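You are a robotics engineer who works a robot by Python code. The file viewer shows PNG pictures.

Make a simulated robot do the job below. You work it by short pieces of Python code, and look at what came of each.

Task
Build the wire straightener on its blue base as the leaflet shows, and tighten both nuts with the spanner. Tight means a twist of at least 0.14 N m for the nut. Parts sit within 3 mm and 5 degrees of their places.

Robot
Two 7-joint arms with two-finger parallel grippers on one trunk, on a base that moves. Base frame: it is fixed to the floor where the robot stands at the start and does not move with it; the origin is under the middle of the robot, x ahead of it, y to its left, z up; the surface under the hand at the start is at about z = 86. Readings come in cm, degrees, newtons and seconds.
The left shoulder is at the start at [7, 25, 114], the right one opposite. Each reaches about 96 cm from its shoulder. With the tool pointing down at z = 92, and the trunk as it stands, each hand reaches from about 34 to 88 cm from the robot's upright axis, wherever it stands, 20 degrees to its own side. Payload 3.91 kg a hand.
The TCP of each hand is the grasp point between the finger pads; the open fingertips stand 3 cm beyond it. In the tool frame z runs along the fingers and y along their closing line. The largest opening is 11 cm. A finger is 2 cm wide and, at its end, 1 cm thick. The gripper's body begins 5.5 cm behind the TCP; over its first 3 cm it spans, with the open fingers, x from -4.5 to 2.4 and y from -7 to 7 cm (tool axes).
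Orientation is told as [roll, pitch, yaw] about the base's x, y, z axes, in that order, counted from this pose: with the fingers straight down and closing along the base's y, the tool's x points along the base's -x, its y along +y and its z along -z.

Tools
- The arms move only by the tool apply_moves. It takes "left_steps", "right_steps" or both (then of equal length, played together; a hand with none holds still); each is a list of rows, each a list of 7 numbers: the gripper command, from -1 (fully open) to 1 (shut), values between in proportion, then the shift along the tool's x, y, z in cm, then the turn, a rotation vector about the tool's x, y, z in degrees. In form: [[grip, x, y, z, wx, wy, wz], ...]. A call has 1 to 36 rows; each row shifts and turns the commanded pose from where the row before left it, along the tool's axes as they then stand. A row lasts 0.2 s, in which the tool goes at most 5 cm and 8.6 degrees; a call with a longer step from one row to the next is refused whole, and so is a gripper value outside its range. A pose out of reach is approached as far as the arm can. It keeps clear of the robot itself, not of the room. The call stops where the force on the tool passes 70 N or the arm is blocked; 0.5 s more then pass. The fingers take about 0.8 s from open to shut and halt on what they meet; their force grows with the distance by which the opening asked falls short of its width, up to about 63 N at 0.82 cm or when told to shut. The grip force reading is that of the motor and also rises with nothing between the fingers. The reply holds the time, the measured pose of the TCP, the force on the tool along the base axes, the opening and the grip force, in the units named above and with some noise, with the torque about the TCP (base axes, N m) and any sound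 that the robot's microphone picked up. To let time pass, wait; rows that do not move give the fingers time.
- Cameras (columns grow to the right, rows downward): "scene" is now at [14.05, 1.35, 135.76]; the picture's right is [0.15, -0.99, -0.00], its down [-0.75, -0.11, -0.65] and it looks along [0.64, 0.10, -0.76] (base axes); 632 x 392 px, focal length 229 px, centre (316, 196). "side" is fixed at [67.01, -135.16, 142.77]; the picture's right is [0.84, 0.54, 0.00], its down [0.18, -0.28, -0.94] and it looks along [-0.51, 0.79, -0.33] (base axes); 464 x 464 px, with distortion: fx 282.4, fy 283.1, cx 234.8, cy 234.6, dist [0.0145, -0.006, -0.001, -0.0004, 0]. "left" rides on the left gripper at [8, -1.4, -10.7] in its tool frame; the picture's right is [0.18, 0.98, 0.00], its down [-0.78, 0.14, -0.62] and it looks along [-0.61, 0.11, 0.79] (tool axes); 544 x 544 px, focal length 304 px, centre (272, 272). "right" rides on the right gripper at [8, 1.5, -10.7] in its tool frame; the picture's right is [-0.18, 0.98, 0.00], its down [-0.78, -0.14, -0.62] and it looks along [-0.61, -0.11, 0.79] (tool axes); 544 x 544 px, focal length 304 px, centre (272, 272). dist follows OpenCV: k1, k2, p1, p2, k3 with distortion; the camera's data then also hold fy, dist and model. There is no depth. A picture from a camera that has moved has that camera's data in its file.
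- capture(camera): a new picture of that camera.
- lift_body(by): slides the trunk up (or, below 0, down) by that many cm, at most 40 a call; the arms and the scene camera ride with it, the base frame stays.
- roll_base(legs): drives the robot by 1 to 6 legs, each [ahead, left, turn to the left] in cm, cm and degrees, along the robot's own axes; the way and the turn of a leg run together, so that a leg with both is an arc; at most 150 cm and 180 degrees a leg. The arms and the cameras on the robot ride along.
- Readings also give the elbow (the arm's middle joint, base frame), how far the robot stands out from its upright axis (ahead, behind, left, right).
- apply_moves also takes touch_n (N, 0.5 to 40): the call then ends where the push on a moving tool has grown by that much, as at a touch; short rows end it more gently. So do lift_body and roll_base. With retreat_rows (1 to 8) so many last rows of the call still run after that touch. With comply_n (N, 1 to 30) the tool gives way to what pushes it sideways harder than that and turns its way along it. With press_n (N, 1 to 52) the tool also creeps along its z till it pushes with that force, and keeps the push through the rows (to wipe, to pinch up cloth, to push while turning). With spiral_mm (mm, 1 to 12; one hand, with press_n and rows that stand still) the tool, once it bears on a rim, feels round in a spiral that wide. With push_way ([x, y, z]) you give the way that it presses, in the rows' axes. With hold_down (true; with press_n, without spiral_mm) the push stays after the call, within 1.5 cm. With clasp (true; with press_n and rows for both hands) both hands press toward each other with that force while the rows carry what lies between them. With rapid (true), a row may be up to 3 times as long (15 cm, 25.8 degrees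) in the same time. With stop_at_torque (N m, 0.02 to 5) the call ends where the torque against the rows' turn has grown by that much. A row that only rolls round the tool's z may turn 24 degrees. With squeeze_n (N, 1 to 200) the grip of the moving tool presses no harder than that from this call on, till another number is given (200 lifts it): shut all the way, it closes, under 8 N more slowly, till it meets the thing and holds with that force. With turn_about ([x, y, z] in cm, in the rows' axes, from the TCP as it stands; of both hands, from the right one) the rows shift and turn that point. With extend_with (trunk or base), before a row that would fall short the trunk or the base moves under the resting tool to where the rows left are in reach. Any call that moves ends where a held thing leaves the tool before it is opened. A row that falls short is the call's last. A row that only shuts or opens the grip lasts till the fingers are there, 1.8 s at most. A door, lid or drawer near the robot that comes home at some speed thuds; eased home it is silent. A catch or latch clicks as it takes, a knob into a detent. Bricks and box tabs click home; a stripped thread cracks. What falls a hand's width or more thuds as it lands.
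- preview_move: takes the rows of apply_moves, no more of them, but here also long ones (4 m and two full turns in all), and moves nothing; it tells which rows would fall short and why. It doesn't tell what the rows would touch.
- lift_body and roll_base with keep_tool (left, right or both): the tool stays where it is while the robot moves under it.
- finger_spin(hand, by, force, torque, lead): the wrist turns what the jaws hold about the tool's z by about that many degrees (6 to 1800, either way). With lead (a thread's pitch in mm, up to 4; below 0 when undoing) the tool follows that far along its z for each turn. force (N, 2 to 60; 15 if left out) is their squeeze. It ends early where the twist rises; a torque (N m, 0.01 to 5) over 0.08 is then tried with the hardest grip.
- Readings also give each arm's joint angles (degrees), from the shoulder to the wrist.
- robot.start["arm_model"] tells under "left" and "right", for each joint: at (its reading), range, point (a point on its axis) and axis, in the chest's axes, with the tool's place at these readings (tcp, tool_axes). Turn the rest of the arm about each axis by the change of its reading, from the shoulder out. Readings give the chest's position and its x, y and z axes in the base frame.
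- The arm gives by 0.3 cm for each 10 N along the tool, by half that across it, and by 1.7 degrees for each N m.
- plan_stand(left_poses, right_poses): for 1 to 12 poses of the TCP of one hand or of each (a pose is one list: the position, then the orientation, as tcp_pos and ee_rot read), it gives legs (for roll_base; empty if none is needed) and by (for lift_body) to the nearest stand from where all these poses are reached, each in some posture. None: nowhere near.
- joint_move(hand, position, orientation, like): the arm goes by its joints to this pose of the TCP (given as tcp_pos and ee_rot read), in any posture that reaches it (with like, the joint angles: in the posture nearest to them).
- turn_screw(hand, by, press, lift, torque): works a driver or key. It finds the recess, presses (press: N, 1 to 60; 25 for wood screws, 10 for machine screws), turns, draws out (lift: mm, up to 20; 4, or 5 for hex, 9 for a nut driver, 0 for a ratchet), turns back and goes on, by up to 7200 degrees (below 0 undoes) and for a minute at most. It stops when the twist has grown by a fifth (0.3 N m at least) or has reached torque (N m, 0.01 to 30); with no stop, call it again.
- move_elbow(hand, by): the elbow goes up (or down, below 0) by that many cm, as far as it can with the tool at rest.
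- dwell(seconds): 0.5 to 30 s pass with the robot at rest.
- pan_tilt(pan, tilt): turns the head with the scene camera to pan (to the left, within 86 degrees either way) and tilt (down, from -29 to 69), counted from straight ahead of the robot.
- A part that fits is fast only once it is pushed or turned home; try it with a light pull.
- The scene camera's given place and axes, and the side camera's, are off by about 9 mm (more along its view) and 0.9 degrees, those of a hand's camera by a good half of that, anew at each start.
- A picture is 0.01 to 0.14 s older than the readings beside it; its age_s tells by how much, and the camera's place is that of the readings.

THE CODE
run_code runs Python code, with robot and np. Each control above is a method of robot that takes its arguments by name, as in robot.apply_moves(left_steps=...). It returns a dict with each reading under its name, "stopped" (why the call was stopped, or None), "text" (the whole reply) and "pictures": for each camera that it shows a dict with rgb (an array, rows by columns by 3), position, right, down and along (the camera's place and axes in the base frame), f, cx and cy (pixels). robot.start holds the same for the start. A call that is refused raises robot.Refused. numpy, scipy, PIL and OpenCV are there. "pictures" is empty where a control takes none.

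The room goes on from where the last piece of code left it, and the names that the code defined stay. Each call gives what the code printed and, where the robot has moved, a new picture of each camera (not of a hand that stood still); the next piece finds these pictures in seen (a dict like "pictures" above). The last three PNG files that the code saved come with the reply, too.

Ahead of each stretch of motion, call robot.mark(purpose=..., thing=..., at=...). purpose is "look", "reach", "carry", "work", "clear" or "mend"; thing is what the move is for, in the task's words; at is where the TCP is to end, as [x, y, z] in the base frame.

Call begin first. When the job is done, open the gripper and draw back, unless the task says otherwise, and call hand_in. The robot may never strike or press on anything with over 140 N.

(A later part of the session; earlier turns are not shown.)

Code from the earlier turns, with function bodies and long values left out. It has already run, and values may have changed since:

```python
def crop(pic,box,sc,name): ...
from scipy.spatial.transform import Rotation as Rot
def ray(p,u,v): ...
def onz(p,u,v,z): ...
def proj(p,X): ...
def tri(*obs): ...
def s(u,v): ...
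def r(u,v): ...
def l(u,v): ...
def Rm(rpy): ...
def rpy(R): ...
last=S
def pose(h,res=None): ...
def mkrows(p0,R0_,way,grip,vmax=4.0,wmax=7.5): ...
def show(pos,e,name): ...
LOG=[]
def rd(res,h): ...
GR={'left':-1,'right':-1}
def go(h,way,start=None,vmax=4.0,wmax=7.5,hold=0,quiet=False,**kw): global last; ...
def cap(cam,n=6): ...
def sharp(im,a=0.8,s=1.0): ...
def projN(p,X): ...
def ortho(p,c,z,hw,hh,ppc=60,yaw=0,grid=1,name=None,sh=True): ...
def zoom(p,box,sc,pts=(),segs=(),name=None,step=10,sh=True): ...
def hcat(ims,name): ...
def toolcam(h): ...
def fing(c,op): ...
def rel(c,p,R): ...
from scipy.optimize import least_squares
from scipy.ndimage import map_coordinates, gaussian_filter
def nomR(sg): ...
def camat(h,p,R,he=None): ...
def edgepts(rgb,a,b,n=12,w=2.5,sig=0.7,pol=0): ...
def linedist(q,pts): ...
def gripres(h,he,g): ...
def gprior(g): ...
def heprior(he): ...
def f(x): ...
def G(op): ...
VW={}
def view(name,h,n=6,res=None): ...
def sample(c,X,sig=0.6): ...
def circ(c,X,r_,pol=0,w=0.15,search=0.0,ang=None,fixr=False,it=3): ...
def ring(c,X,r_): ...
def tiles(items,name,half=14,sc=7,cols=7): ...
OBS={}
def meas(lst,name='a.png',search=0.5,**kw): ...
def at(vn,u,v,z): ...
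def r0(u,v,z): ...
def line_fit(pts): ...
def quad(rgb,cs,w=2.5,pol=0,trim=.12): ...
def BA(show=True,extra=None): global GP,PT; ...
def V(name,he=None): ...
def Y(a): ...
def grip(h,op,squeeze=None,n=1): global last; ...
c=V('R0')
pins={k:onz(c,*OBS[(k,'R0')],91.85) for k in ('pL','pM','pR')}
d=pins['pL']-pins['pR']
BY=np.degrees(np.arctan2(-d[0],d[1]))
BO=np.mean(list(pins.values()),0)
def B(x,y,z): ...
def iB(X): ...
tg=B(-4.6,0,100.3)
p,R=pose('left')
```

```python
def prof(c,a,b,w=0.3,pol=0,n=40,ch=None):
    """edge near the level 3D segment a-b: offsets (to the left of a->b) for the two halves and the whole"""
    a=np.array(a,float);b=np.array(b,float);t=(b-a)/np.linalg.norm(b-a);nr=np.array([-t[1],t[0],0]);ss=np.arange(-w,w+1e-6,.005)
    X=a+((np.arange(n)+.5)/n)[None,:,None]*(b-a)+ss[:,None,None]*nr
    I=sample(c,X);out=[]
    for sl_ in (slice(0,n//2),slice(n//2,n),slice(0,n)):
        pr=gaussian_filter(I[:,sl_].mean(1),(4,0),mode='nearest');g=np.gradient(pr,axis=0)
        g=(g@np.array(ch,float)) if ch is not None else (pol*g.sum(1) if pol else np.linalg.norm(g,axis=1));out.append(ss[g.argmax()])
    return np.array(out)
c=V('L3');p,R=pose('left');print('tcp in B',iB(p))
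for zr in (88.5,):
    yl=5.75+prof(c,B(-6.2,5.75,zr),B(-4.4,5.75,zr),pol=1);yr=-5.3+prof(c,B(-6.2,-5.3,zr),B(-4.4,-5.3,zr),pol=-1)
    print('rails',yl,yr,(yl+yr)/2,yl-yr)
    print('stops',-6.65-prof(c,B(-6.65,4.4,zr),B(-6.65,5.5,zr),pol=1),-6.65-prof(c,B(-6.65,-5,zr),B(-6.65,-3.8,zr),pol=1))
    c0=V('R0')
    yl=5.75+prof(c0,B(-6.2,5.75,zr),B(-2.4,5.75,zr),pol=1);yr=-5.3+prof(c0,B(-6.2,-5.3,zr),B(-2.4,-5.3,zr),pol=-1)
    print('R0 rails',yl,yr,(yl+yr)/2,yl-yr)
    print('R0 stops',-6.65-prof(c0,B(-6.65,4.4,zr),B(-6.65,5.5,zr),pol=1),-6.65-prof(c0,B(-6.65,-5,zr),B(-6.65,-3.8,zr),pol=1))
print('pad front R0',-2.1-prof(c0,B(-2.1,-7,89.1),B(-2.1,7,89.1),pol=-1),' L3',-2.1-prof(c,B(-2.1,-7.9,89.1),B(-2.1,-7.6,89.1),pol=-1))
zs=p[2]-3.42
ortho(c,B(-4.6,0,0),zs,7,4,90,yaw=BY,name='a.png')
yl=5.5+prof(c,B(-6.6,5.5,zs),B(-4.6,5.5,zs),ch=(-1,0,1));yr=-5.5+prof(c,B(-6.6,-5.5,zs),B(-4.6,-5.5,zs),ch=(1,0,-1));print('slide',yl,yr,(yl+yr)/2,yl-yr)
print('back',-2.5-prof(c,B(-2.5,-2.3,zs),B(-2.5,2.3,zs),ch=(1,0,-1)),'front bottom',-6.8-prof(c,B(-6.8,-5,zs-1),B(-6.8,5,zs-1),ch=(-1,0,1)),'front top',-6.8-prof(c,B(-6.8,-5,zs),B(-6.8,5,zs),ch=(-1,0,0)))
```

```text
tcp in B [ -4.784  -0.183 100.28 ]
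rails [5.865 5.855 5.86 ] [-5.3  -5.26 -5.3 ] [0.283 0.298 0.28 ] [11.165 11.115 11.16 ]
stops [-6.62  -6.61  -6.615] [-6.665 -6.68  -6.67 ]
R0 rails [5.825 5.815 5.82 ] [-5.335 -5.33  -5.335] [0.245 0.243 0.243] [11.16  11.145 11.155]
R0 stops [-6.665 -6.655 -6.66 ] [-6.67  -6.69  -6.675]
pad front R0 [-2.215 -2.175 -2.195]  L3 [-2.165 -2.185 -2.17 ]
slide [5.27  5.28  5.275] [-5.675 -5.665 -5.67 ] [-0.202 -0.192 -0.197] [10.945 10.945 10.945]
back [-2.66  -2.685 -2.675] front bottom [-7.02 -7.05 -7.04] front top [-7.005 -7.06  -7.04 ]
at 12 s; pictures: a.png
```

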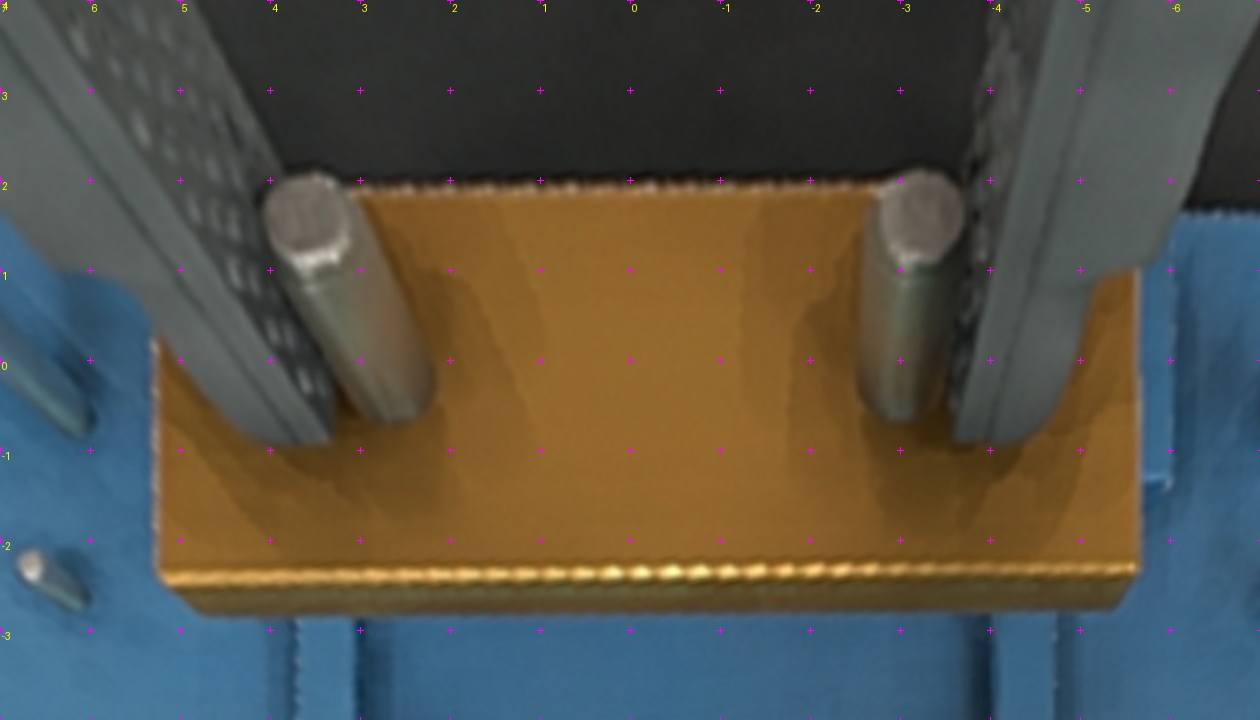

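```python
SLT=B(-4.337,0.294,92.5)
t1=B(-4.337-0.13,0.294,94.4);t2=B(-4.337-0.13,0.294,93.9)
go('left',[(t1,Y(7.85),None,2.5),(t2,Y(7.85),None,.5)],hold=2)
view('L4','left')
def slide_check(vn,zs):
    c=V(vn)
    yl=5.75+prof(c,B(-6.6,5.75,zs),B(-4.8,5.75,zs),ch=(-1,0,1));yr=-5.2+prof(c,B(-6.6,-5.2,zs),B(-4.8,-5.2,zs),ch=(1,0,-1));print('slide y',yl,yr,(yl+yr)/2,yl-yr)
    print('back',-2.3-prof(c,B(-2.3,-1.8,zs),B(-2.3,2.4,zs),ch=(1,0,-1)),'front bottom',-6.7-prof(c,B(-6.7,-3.5,zs-1),B(-6.7,4,zs-1),ch=(-1,0,1)))
slide_check('L4',pose('left')[0][2]-3.42);print(iB(pose('left')[0]))
meas([('scRF','L4',PT['scRF'],.58,1),('scLF','L4',onz(V('L3'),*OBS[('scLF','L3')],88.1),.58,1),('dwR','L4',PT['dwR'],.2,-1),('dwL','L4',onz(V('L3'),*OBS[('dwL','L3')],89.38),.2,-1),('pC','L4',PT['pC'],.31,-1),('stR','L4',PT['stR'],.32,-1),('stL','L4',onz(V('L3'),*OBS[('stL','L3')],93.7),.32,-1)],search=.2,w=.1)
print(PT['scRF'],PT['pC'],PT['dwR'])
ortho(V('L4'),B(-4,0,0),88.5,8,5,80,yaw=BY,name='b.png')
```

```text
left t=13.7 pos=[42.9, 4.11, 93.85] rot=[0.0, 0.2, 7.6] F=[0.0, 0.7, -4.4] T=[-0.03, 0.01, -0.01] open=6.54 gf=22.4 J=[92.3, 26.6, -93.7, 121.5, -89.7, 86.7, -77.6] stopped=None
slide y [5.875 5.875 5.875] [-5.07  -5.085 -5.075] [0.403 0.395 0.4  ] [10.945 10.96  10.95 ]
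back [-2.325 -2.3   -2.315] front bottom [-6.72  -6.69  -6.705]
[-4.409  0.378 93.85 ]
scRF L4 [42.82  -9.771 88.104] 0.623 0.02 48
scLF L4 [39.015 17.272 88.1  ] 0.613 0.024 48
dwR L4 [45.086 -6.523 89.376] 0.198 0.01 48
dwL L4 [42.046 14.792 89.38 ] 0.205 0.017 48
pC L4 [39.197  3.573 89.455] 0.313 0.011 48
stR L4 [48.248 -6.053 93.708] 0.31 0.006 44
stL L4 [45.051 15.193 93.7  ] 0.248 0.031 41
[42.815 -9.845 88.104] [39.164  3.461 89.455] [45.055 -6.614 89.376]
at 14 s; pictures: scene, left, side, a.png, b.png
```

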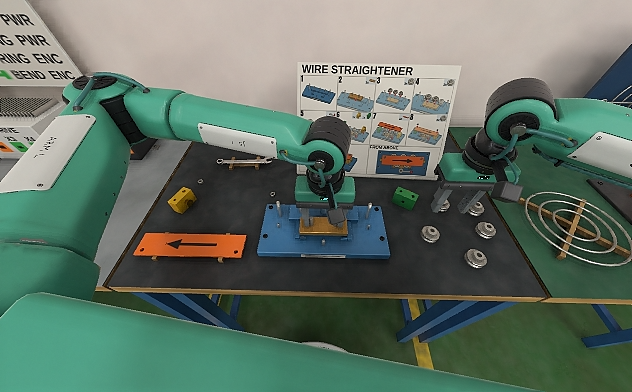

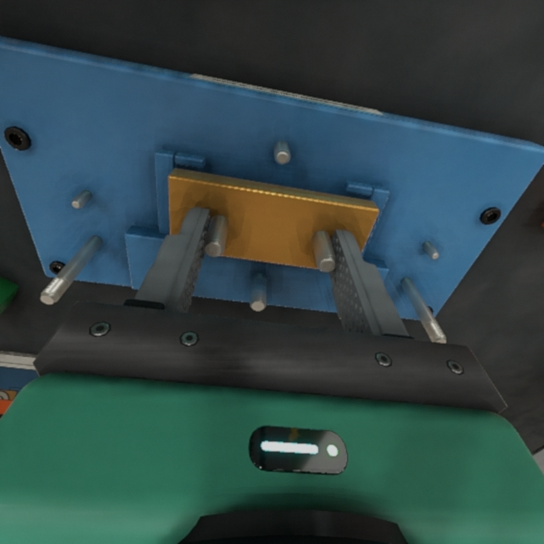

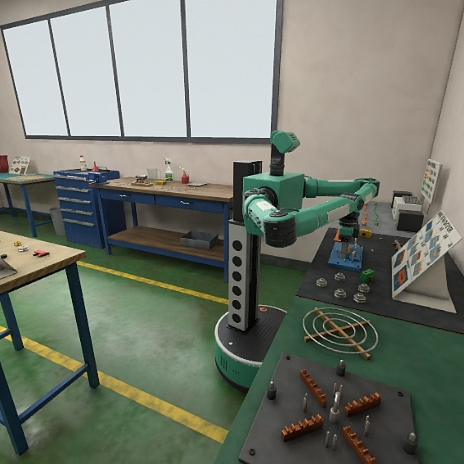

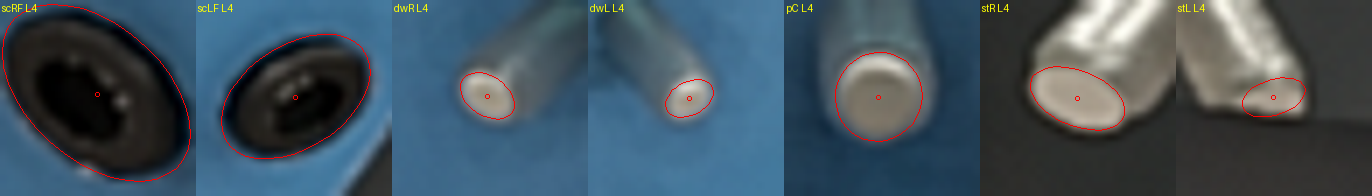

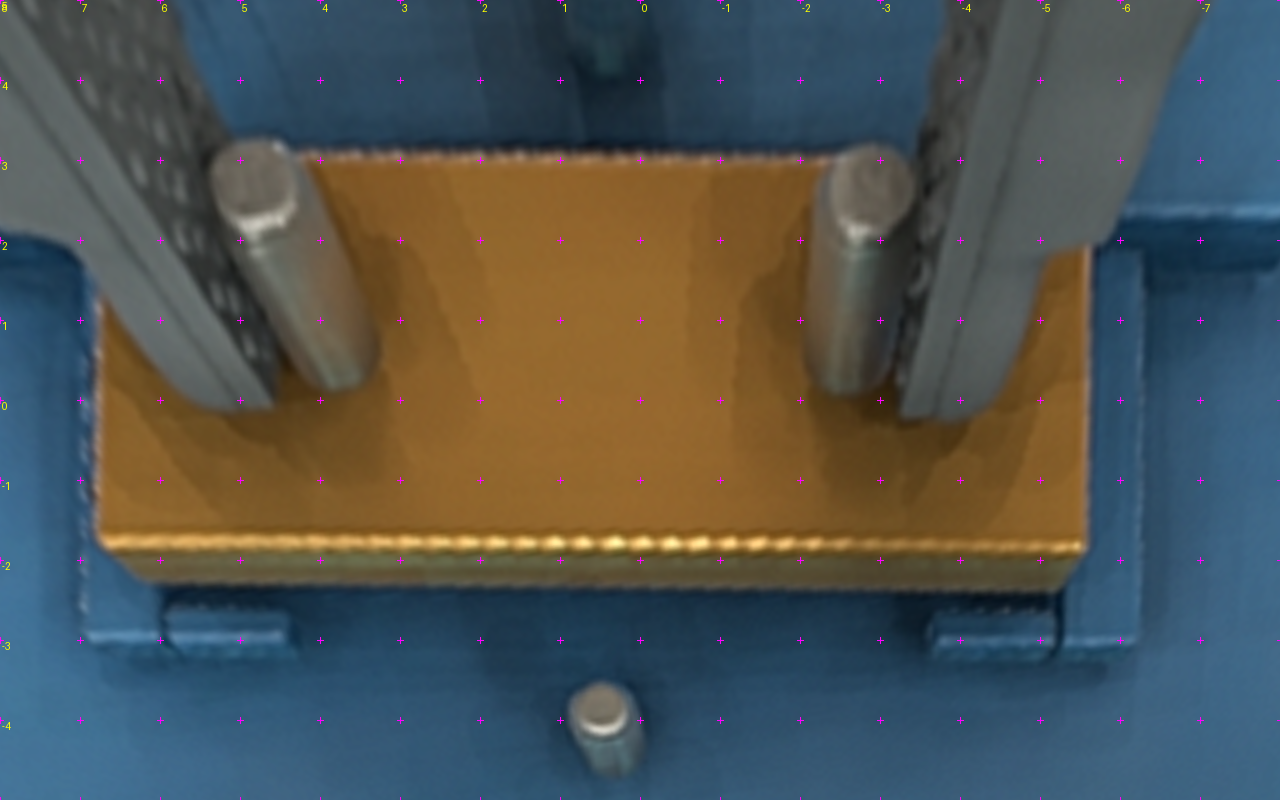

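```python
OBS.pop(('stL','L4'))
meas([('pM','L4',at('L4',258,305,91.8),.4,-1)],search=.3,w=.1)
BA()
c=V('L4');zr=88.45
slide_check('L4',pose('left')[0][2]-3.42)
print('rails outer',6.9+prof(c,B(-6.8,6.9,zr),B(-5.8,6.9,zr),w=.2),-6.25+prof(c,B(-6.8,-6.25,zr),B(-3,-6.25,zr),w=.2))
print('stops',-6.6-prof(c,B(-6.6,4.6,zr),B(-6.6,5.7,zr),pol=1,w=.15),-6.6-prof(c,B(-6.6,-5,zr),B(-6.6,-3.8,zr),pol=1,w=.15))
print('pad front',-2.1-prof(c,B(-2.1,-7.9,89.1),B(-2.1,-6.3,89.1),pol=-1))
for k in PT:
    if k[:2] in('st','dw','sc','pC','pM'): print(k,iB(PT[k]))
```

```text
pM L4 [47.322  4.7   91.8  ] 0.407 0.013 46
HE [ 0.399 -0.142 -0.493 -0.566  0.252  0.034] [ 0.314 -0.227  0.547 -0.411 -0.111  0.066] 
sd [0.099 0.037 0.177 0.099 0.117 0.116 0.096 0.03  0.17  0.086 0.117 0.098] 
GP [ 2.408 -6.43   2.479  4.525  0.963  2.998  5.557] 29.206277051755595
L0 [ 0.012  0.029 -0.001  0.042 -0.017  0.003] rms 0.06 []
L1 [-0.081 -0.085 -0.01  -0.016  0.017 -0.009] rms 0.08 []
L2 [ 0.02   0.008  0.01  -0.002 -0.003 -0.003] rms 0.09 []
L3 [ 0.019 -0.001  0.005 -0.008 -0.006  0.014] rms 0.1 []
L4 [-0.001 -0.078 -0.02   0.001 -0.004 -0.002] rms 0.07 []
R0 [-0.002  0.048  0.057  0.022 -0.008  0.017] rms 0.12 []
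R2 [-0.014  0.004 -0.017  0.015  0.013 -0.008] rms 0.09 []
dwL [42.118 14.877 89.19 ] [0.128 0.175 0.29 ]
dwR [45.053 -6.585 89.414] [0.105 0.038 0.214]
grS [ 56.722 -14.554  90.121] [0.18  0.063 0.26 ]
nutB [53.217 20.022 86.696] [0.091 0.068 0.219]
pC [39.139  3.467 89.61 ] [0.1   0.058 0.255]
pM [47.194  4.586 91.919] [0.137 0.065 0.229]
ring [62.835 39.75  87.923] [0.11  0.107 0.236]
ro3 [ 46.646 -21.488  88.659] [0.13  0.043 0.28 ]
ro4 [ 49.99  -34.927  88.749] [0.61  0.723 1.127]
ro5 [ 41.885 -30.67   88.404] [0.123 0.174 0.419]
scLF [39.08  17.509 87.765] [0.106 0.21  0.307]
scRB [51.238 -8.625 88.207] [0.129 0.059 0.237]
scRF [42.803 -9.821 88.148] [0.101 0.036 0.216]
slc0 [51.843 35.441 87.196] [0.085 0.093 0.236]
slc1 [57.588 26.11  87.105] [0.098 0.07  0.237]
slp1 [51.327 31.961 89.869] [0.082 0.073 0.196]
slp2 [54.231 27.235 89.863] [0.086 0.065 0.198]
stR [48.218 -6.123 93.732] [0.112 0.038 0.206]
yelB [47.594 42.166 90.003] [0.083 0.091 0.193]
slide y [5.8   5.795 5.795] [-5.15  -5.165 -5.155] [0.325 0.315 0.32 ] [10.95 10.96 10.95]
back [-2.345 -2.32  -2.335] front bottom [-6.74  -6.71  -6.725]
rails outer [6.94 6.94 6.94] [-6.375 -6.39  -6.38 ]
stops [-6.615 -6.605 -6.61 ] [-6.615 -6.625 -6.62 ]
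pad front [-2.145 -2.135 -2.14 ]
dwL [-3.63  11.146 89.19 ]
dwR [ -3.82  -10.515  89.414]
pC [-8.223  0.284 89.61 ]
pM [-0.091  0.23  91.919]
scLF [-6.258 14.188 87.765]
scRB [  2.006 -13.425  88.207]
scRF [ -6.514 -13.393  88.148]
stR [ -0.622 -10.514  93.732]
at 14 s; pictures: a.png
```

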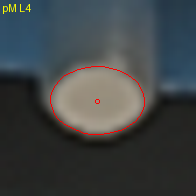

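```python
def dB(x,y,z): return B(x,y,z)-B(0,0,0)
p,R=pose('left')
res=go('left',[(p+dB(.08,-.04,-.55),Y(7.7),None,.3),(p+dB(.15,-.04,-.75),Y(7.7),None,.2),(p+dB(.15,-.04,-1.7),Y(7.7),None,.16)],touch_n=6)
print(iB(pose('left')[0]));print(res['text'][-300:])
```

```text
left t=15.6 pos=[42.98, 4.18, 93.05] rot=[-0.7, -0.1, 7.6] F=[-0.4, -0.8, -3.8] T=[-0.06, 0.02, 0.04] open=6.54 gf=22.4 J=[91.5, 27.0, -94.1, 121.8, -91.1, 85.8, -77.6] stopped=stopped in row 7 (left hand): the force on the tool changed by as much as was asked; the commanded pose now lies on the row's line, as far along as the tool got
[-4.32   0.436 93.05 ]
est position: [0.55, -0.06, 113.87]
chest axes: [[1.0, 0.0, -0.004], [0.0, 1.0, 0.0007], [0.004, -0.0007, 1.0]]
head pan, tilt: [8.6, 49.2]
stopped in row 7 (left hand): the force on the tool changed by as much as was asked; the commanded pose now lies on the row's line, as far along as the tool got
at 16 s; pictures: scene, left, side
```

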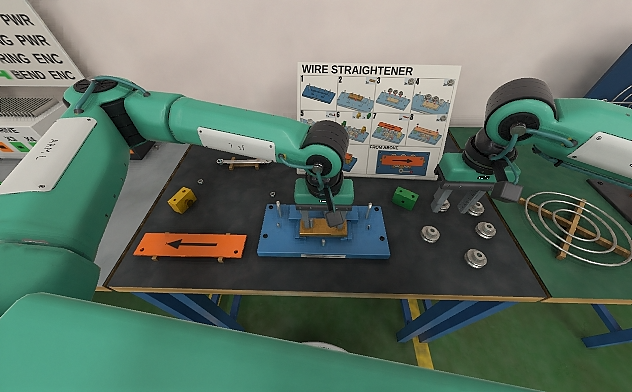

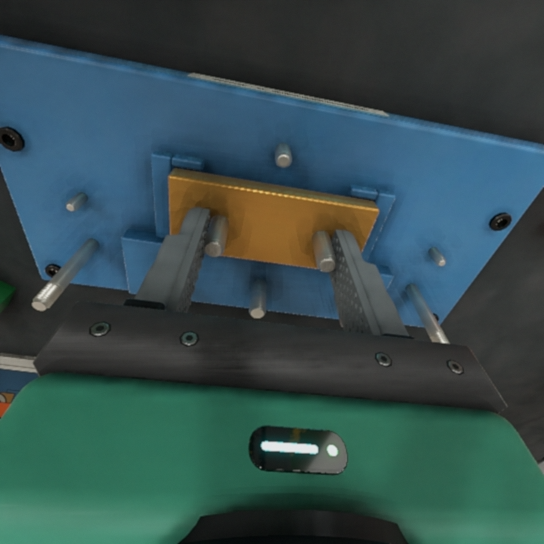

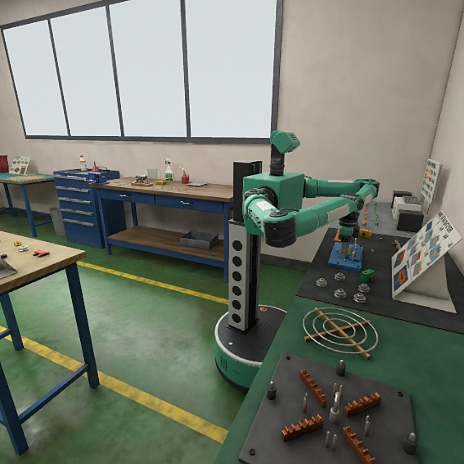

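```python
view('L5','left')
meas([('scRF','L5',PT['scRF'],.6,1),('scLF','L5',PT['scLF'],.6,1),('dwR','L5',PT['dwR'],.2,-1),('dwL','L5',PT['dwL'],.2,-1),('pC','L5',PT['pC'],.31,-1),('stR','L5',PT['stR'],.32,-1),('pM','L5',PT['pM'],.4,-1)],search=.25,w=.1)
def resect(vn):
    w=VW[vn];ks=[p for p,v in OBS if v==vn and p in PT]
    def f(dv):
        c=camat(w['h'],w['p']+dv[:3],Rot.from_rotvec(np.radians(dv[3:])).as_matrix()@w['R'])
        return np.r_[((projN(c,[PT[k] for k in ks])-[OBS[(k,vn)] for k in ks])/.3).ravel(),dv[:3]/.15,dv[3:]/.3]
    o=least_squares(f,np.zeros(6),loss='soft_l1');w['dv']=o.x;print(vn,'dv',o.x,'rms px',(o.fun[:-6].std()*.3).round(2));return w['p']+o.x[:3],Rot.from_rotvec(np.radians(o.x[3:])).as_matrix()@w['R']
p5,R5=resect('L5');print(iB(p5),rpy(R5))
slide_check('L5',p5[2]-3.42)
ortho(V('L5'),B(-4,0,0),88.55,8,5,80,yaw=BY,name='b.png')
hcat([zoom(V('L5'),(140,145,220,245),8),zoom(V('L5'),(335,175,415,275),8)],'c.png')
```

```text
scRF L5 [42.754 -9.67  88.148] 0.628 0.017 40
scLF L5 [39.087 17.578 87.765] 0.633 0.025 48
dwR L5 [45.003 -6.436 89.414] 0.198 0.011 48
dwL L5 [42.131 14.936 89.19 ] 0.202 0.017 48
pC L5 [39.146  3.574 89.61 ] 0.321 0.016 48
stR L5 [48.118 -5.969 93.732] 0.311 0.005 46
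pM L5 [47.146  4.672 91.919] 0.401 0.01 46
L5 dv [-0.024 -0.104  0.06  -0.034 -0.166  0.091] rms px 0.11
[-4.359  0.337 93.11 ] [-0.756 -0.26   7.691]
slide y [5.755 5.76  5.76 ] [-5.185 -5.2   -5.19 ] [0.285 0.28  0.285] [10.94 10.96 10.95]
back [-2.225 -2.235 -2.23 ] front bottom [-6.63  -6.625 -6.63 ]
at 16 s; pictures: a.png, b.png, c.png
```

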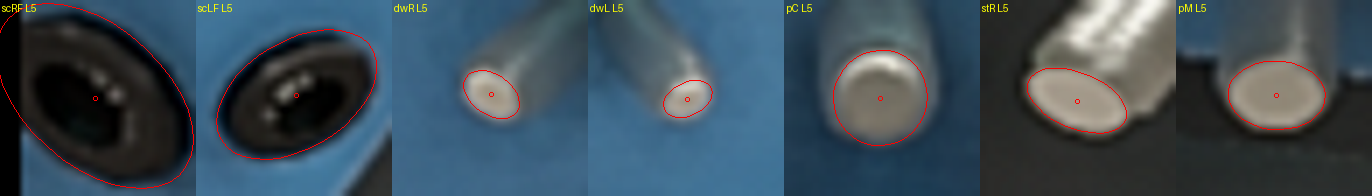

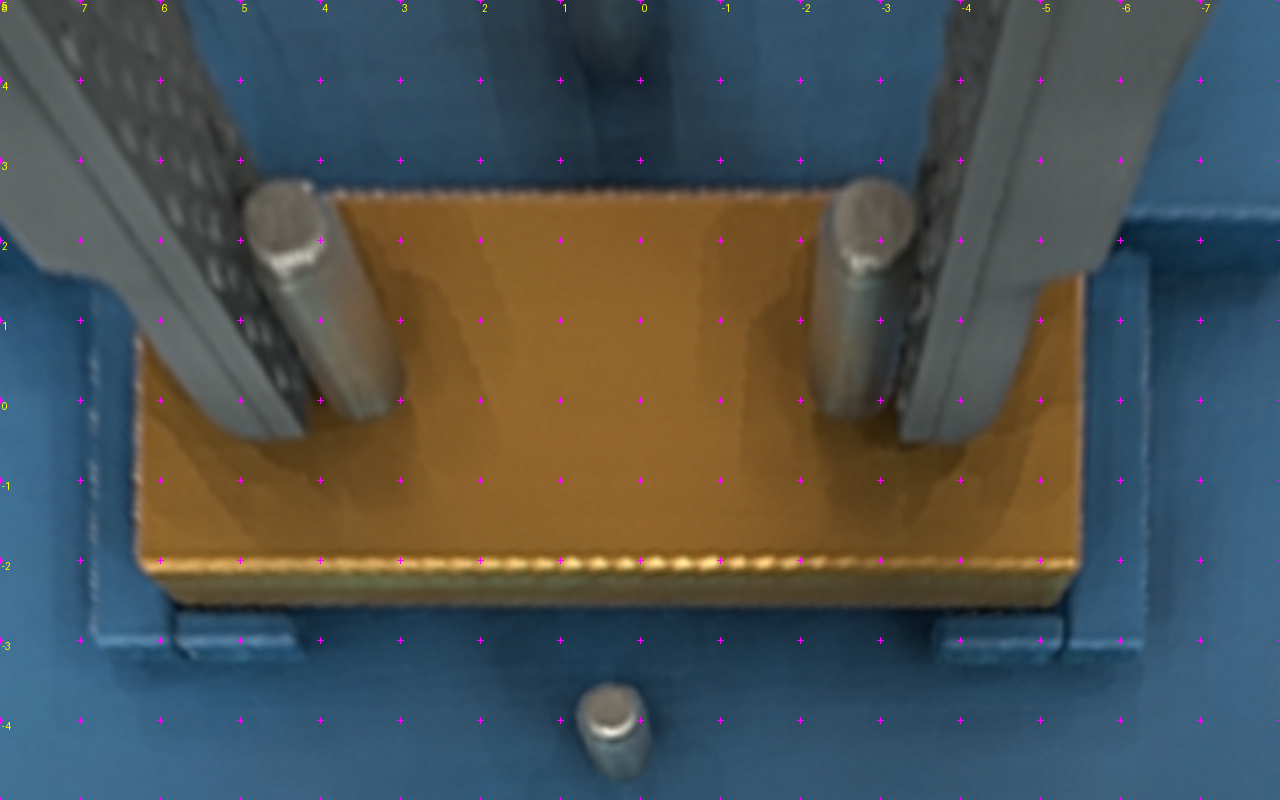

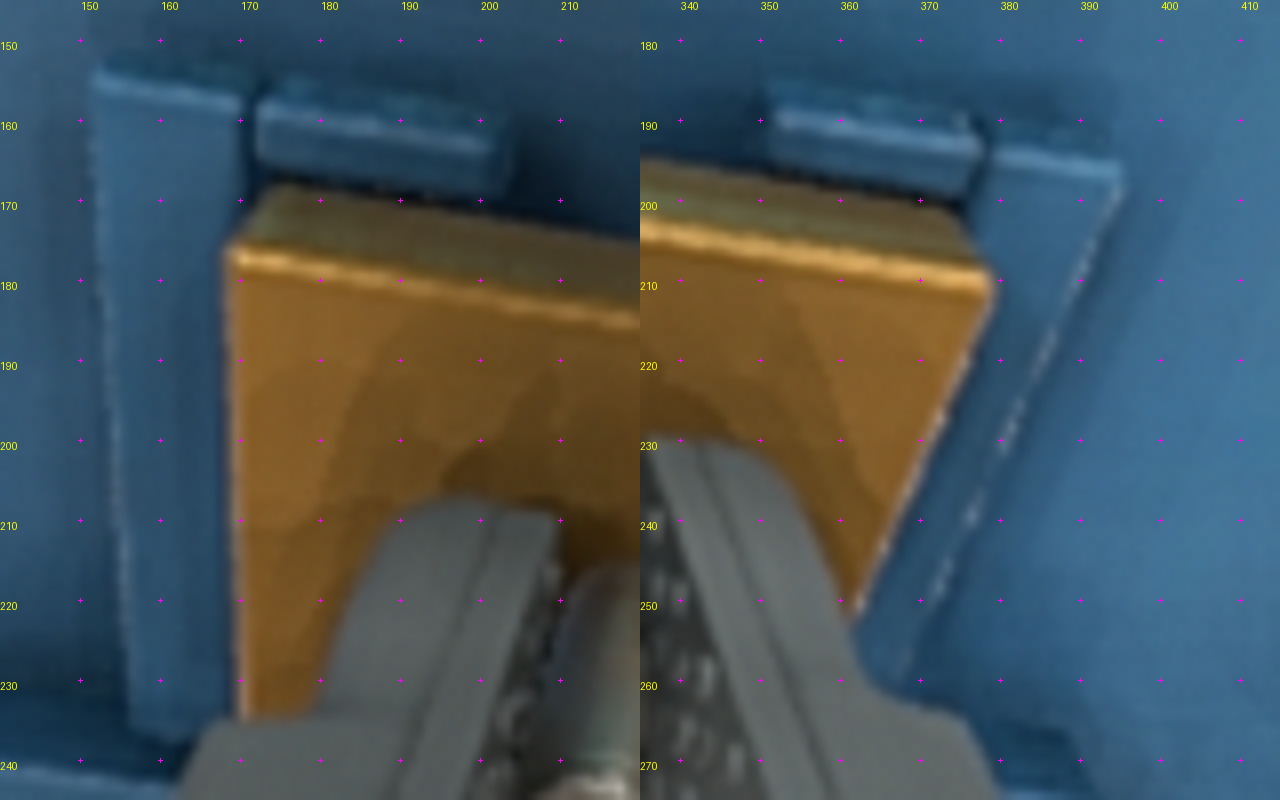

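```python
def rows_(h,rows,quiet=False,**kw):
    global last
    res=robot.apply_moves(**{h+'_steps':[[float(x) for x in r_] for r_ in rows]},**kw);last=res;GR[h]=rows[-1][0];LOG.append(res)
    if not quiet: print(rd(res,h))
    return res
def tail(res):
    t=res['text'];i=t.find('head pan');print(t[t.find('\n',i)+1:] if '\n' in t[i:] else '',[l_ for l_ in t.split('\n') if 'sound' in l_ or 'mean' in l_])
robot.mark(purpose='work',thing='slide with two pins',at=SLT.round(1).tolist())
res=rows_('left',[[1,-0.005,0.03,0,0,0,0]]*4+[[1,0,0,0,0,0,0]]*4,press_n=7)
tail(res);print(iB(pose('left')[0]))
```

```text
left t=17.4 pos=[43.09, 4.06, 92.52] rot=[0.1, -0.4, 7.8] F=[-0.4, -1.3, 2.4] T=[0.19, -0.16, 0.03] open=6.54 gf=22.6 J=[91.1, 26.5, -94.8, 121.4, -91.9, 86.0, -77.4] stopped=None
 ['left_mean force: [0.06, -1.36, -2.93]', 'right_mean force: [0.27, 0.14, -0.09]']
[-4.228  0.302 92.52 ]
at 17 s; pictures: scene, left, side
```

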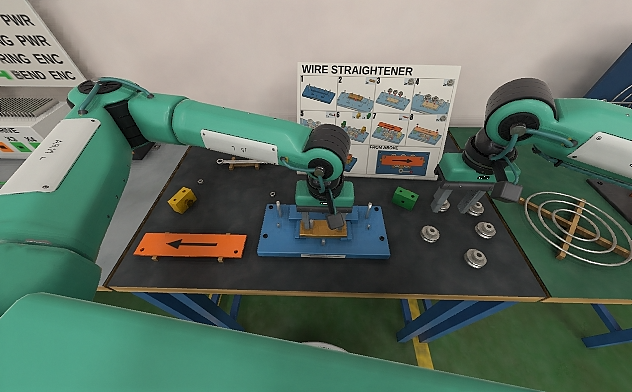

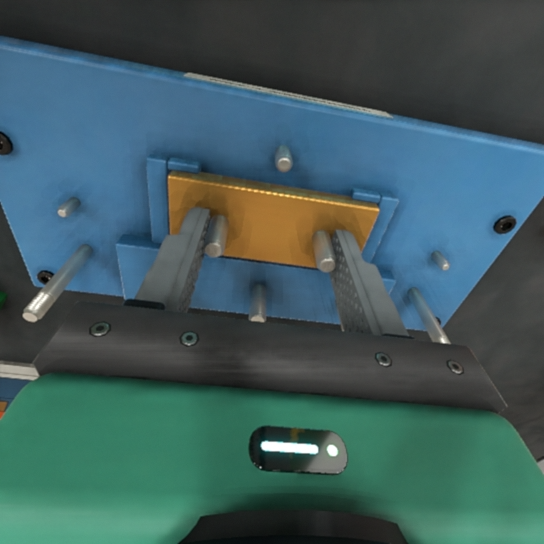

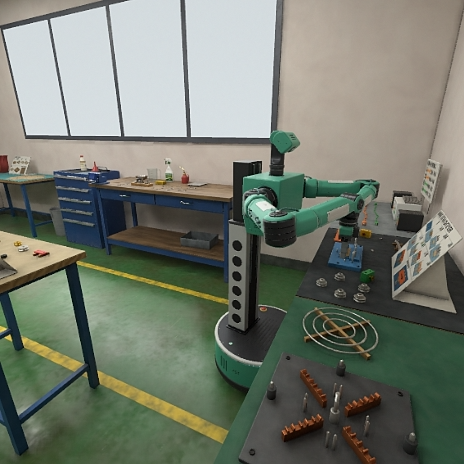

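```python
def curve(ctrl,Ra,Rb,g,step=4.0,wmax=7.5,rot=(0,1),yaw=None,gfrom=0.0,g0=None):
    """Bezier through control points; orientation slerp (or yaw=(a,b), any size)"""
    from scipy.special import comb
    C=np.array(ctrl,float);n=len(C)-1;t=np.linspace(0,1,400)
    Pp=sum(comb(n,i)*((1-t)**(n-i)*t**i)[:,None]*C[i] for i in range(n+1))
    s_=np.r_[0,np.cumsum(np.linalg.norm(np.diff(Pp,axis=0),axis=1))];Lt=s_[-1]
    if yaw is None: rv=Rot.from_matrix(Rb@Ra.T).as_rotvec();ang=np.degrees(np.linalg.norm(rv))
    else: ang=abs(yaw[1]-yaw[0])
    fr=np.clip((s_/Lt-rot[0])/(rot[1]-rot[0]),0,1)
    cost=np.r_[0,np.cumsum(np.maximum(np.diff(s_)/step,np.diff(fr)*ang/wmax))]
    N=int(np.ceil(cost[-1]));way=[]
    for k in range(1,N+1):
        cc=cost[-1]*k/N;pos=np.array([np.interp(cc,cost,Pp[:,j]) for j in range(3)]);f_=np.interp(cc,cost,fr)
        R=Rot.from_rotvec(rv*f_).as_matrix()@Ra if yaw is None else Y(yaw[0]+f_*(yaw[1]-yaw[0]))
        way.append((pos,R,g if (np.interp(cc,cost,s_)/Lt>=gfrom or g0 is None) else g0,4.9))
    return way
c=V('L0');hub=onz(c,*l(922,117)[1:],87.3);kn=onz(c,*l(760,113)[1:],89.3);print(hub,kn,np.degrees(np.arctan2(*(kn-hub)[1::-1])))
lv=(hub+kn)/2
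robot.mark(purpose='clear',thing='slide with two pins',at=[43,4.1,99])
p,R=pose('left')
w=[(p,R,G(7.8)),(p,R,G(7.8)),(p+[0,0,2],Y(8),G(7.8),2),(p+[0,0,5],Y(8),G(7.8),3)]
go('left',w)
robot.mark(purpose='reach',thing='lever with red knob',at=[round(lv[0],1),round(lv[1],1),97.5])
p,R=pose('left')
go('left',curve([p,p+[1,3,5],(55,27,104),(lv[0]-2,lv[1],103),(lv[0],lv[1],97.5)],R,Y(23),G(9.5),gfrom=.3,g0=G(7.8)),wmax=8.5,hold=2)
view('L6','left');SC3=cap('scene',8)
```

```text
[75.916 27.379 87.3  ] [73.857 33.263 89.3  ] 109.28798857391904
left t=19.8 pos=[43.0, 4.3, 97.09] rot=[-0.3, 0.2, 7.6] F=[-0.4, -0.3, -0.5] T=[0.03, 0.01, 0.0] open=7.76 gf=0.1 J=[94.6, 27.2, -90.6, 121.7, -85.9, 88.8, -77.9] stopped=None
left t=23.6 pos=[75.06, 30.23, 97.68] rot=[-0.3, -0.1, 23.1] F=[-0.6, -0.3, 0.4] T=[-0.01, 0.0, -0.01] open=9.46 gf=0.0 J=[93.2, 34.7, -90.7, 63.0, -88.2, 91.6, -128.7] stopped=None
at 24 s; pictures: scene, left, side
```

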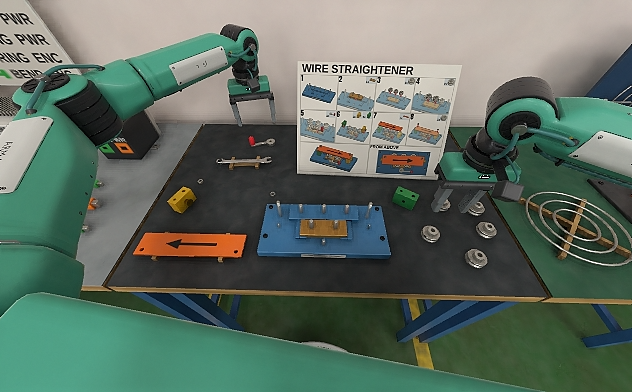

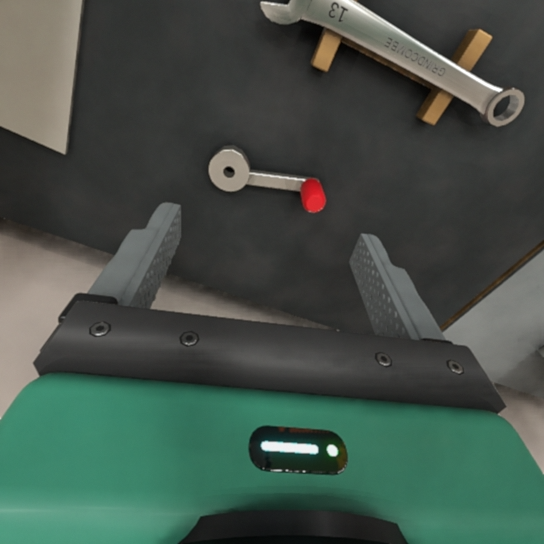

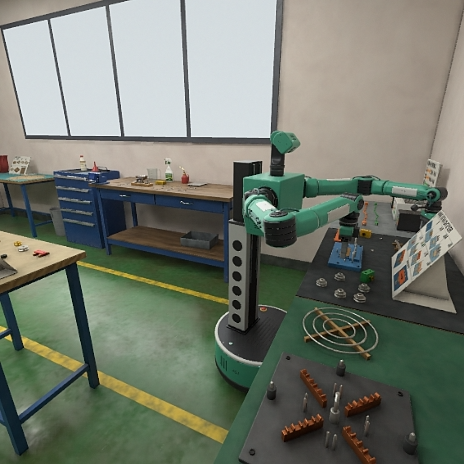

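```python
c=V('R2');X=PT['ro3'].copy()
o=circ(c,X,1.0,-1,w=.2,ang=np.arange(-100,101,5));print('hub',o['X'],o['r'],o['res'])
segs=[ring(c,o['X'],o['r'])]
for z in (87.3,87.5,87.7):
    o=circ(c,[X[0],X[1],z],2.0,-1,w=.25,ang=np.arange(-90,91,5));print(z,o['X'],o['r'],o['res'])
segs.append(ring(c,o['X'],o['r']))
hcat([zoom(c,(235,132,310,207),9,segs=segs),zoom(c,(75,185,150,260),9)],'a.png')
hcat([zoom(cap('side'),(305,268,380,310),16)],'b.png')
zoom(V('L6'),(195,130,340,225),9,name='c.png')
```

```text
hub [ 46.619 -21.497  88.659] 1.0509315795657042 0.01389276731953748
87.3 [ 46.742 -21.473  87.3  ] 2.032792786696866 0.013836882611382828
87.5 [ 46.681 -21.469  87.5  ] 2.0062781747918526 0.016888103806337207
87.7 [ 46.6  -21.47  87.7 ] 1.9931534133083175 0.013087282531560773
at 24 s; pictures: a.png, b.png, c.png
```

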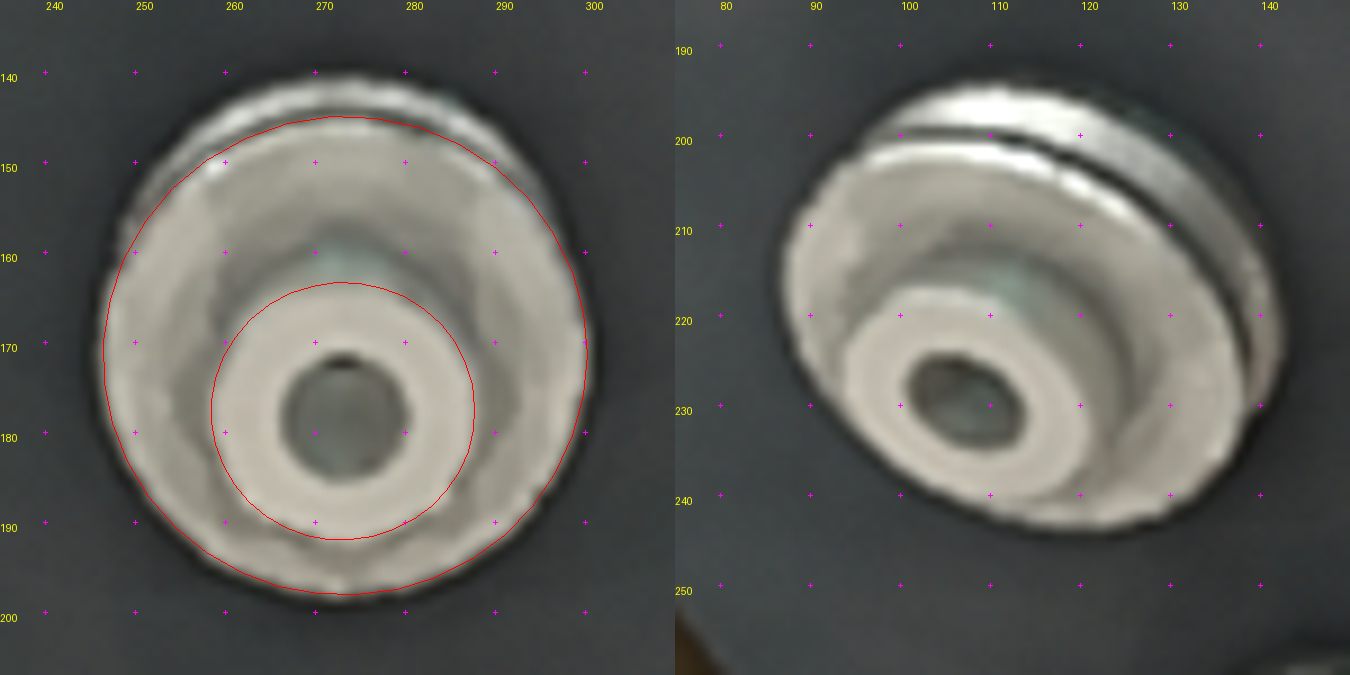

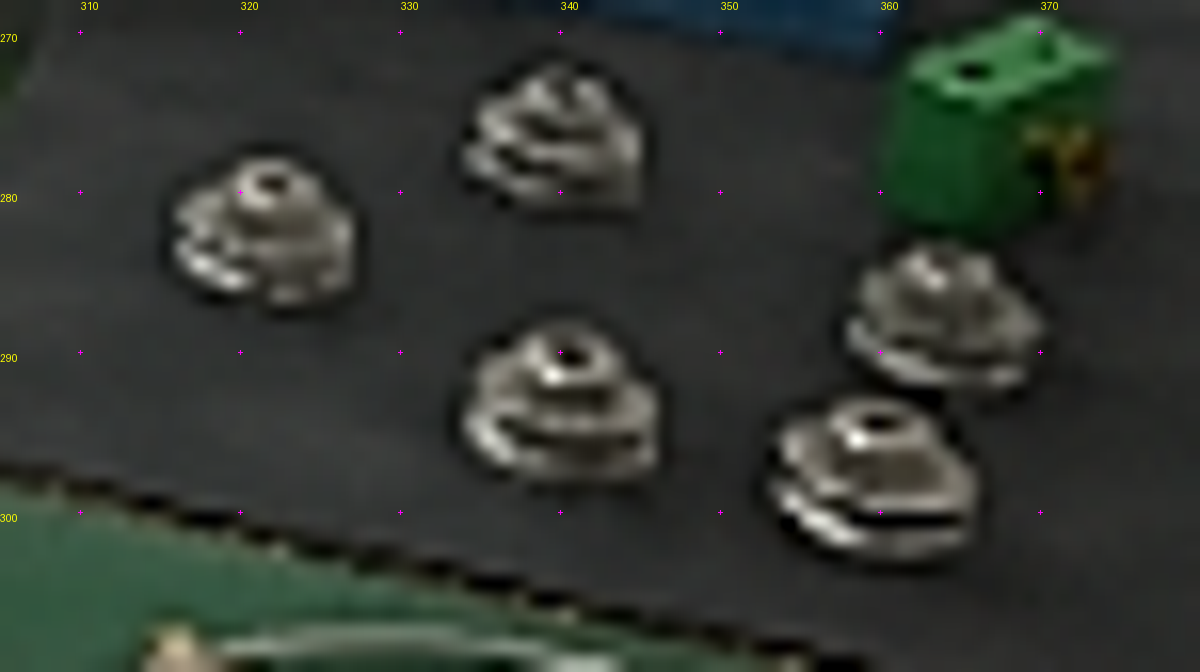

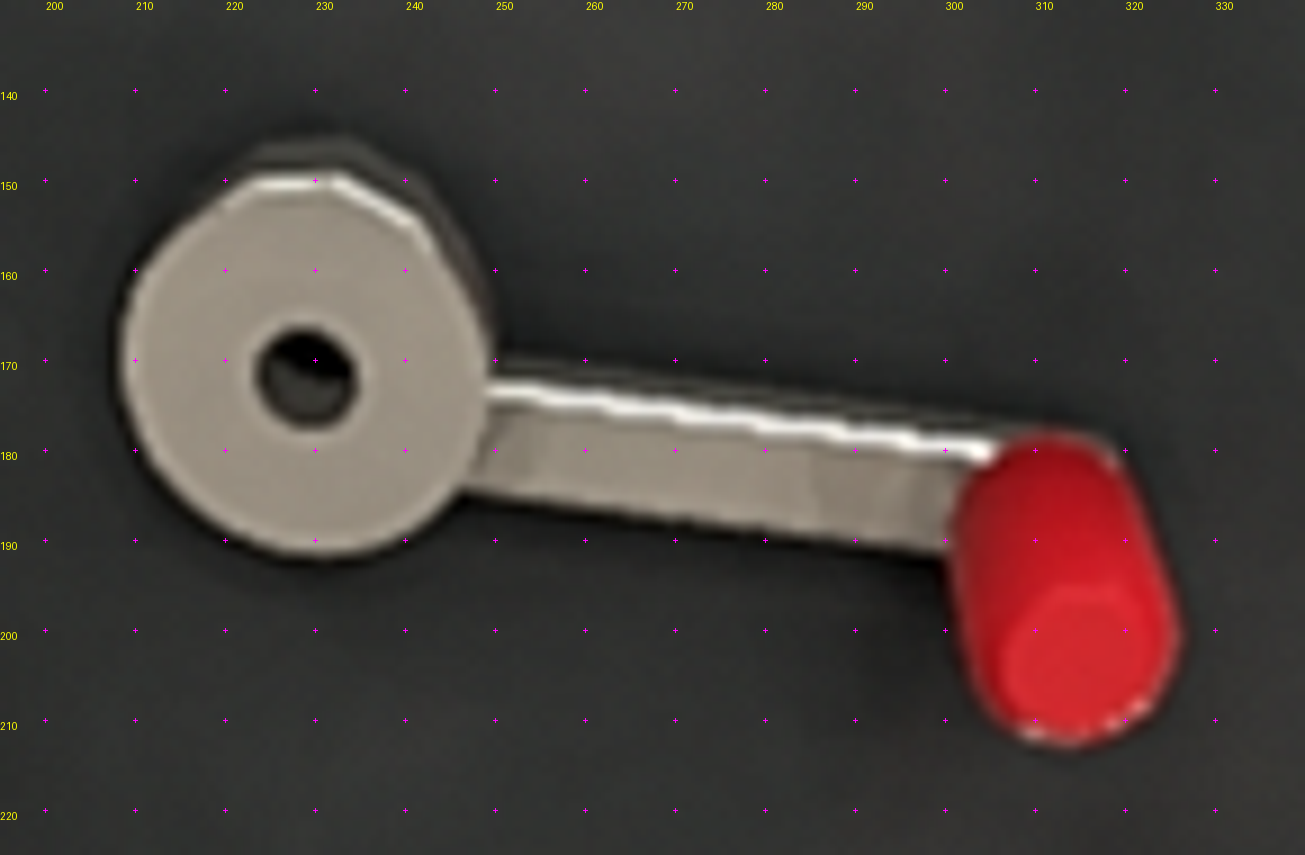

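```python
def reading(h): return pose(h)
X=PT['ro3']
robot.mark(purpose='reach',thing='first roller',at=[46.6,-21.5,90.8])
go('right',[((46.63,-21.49,92),Y(7.9),G(3.6),3),((46.63,-21.49,90.85),Y(7.9),None,.7)],hold=1)
view('R3','right')
meas([('ro3','R3',PT['ro3'],.51,1),('scRF','R3',PT['scRF'],.6,1),('scRB','R3',PT['scRB'],.6,1),('ro5','R3',PT['ro5'],.51,1),('ro4','R3',at('R2',*OBS[('ro4','R2')],88.66),.51,1)],search=.25,w=.1)
```

```text
right t=25.0 pos=[46.54, -21.55, 90.96] rot=[-0.1, -0.1, 7.8] F=[0.0, 0.0, 0.0] T=[-0.02, -0.03, 0.01] open=3.59 gf=0.0 J=[84.0, 53.3, -89.7, 124.5, -95.8, 88.4, -116.4] stopped=None
ro3 R3 [ 46.621 -21.568  88.659] 0.521 0.004 48
scRF R3 [42.777 -9.956 88.148] 0.536 0.021 34
scRB R3 [51.239 -8.634 88.207] 0.656 0.036 48
ro5 R3 [ 41.857 -30.858  88.404] 0.533 0.004 48
ro4 R3 [ 50.024 -35.124  88.66 ] 0.507 0.006 48
at 25 s; pictures: scene, right, side, a.png
```

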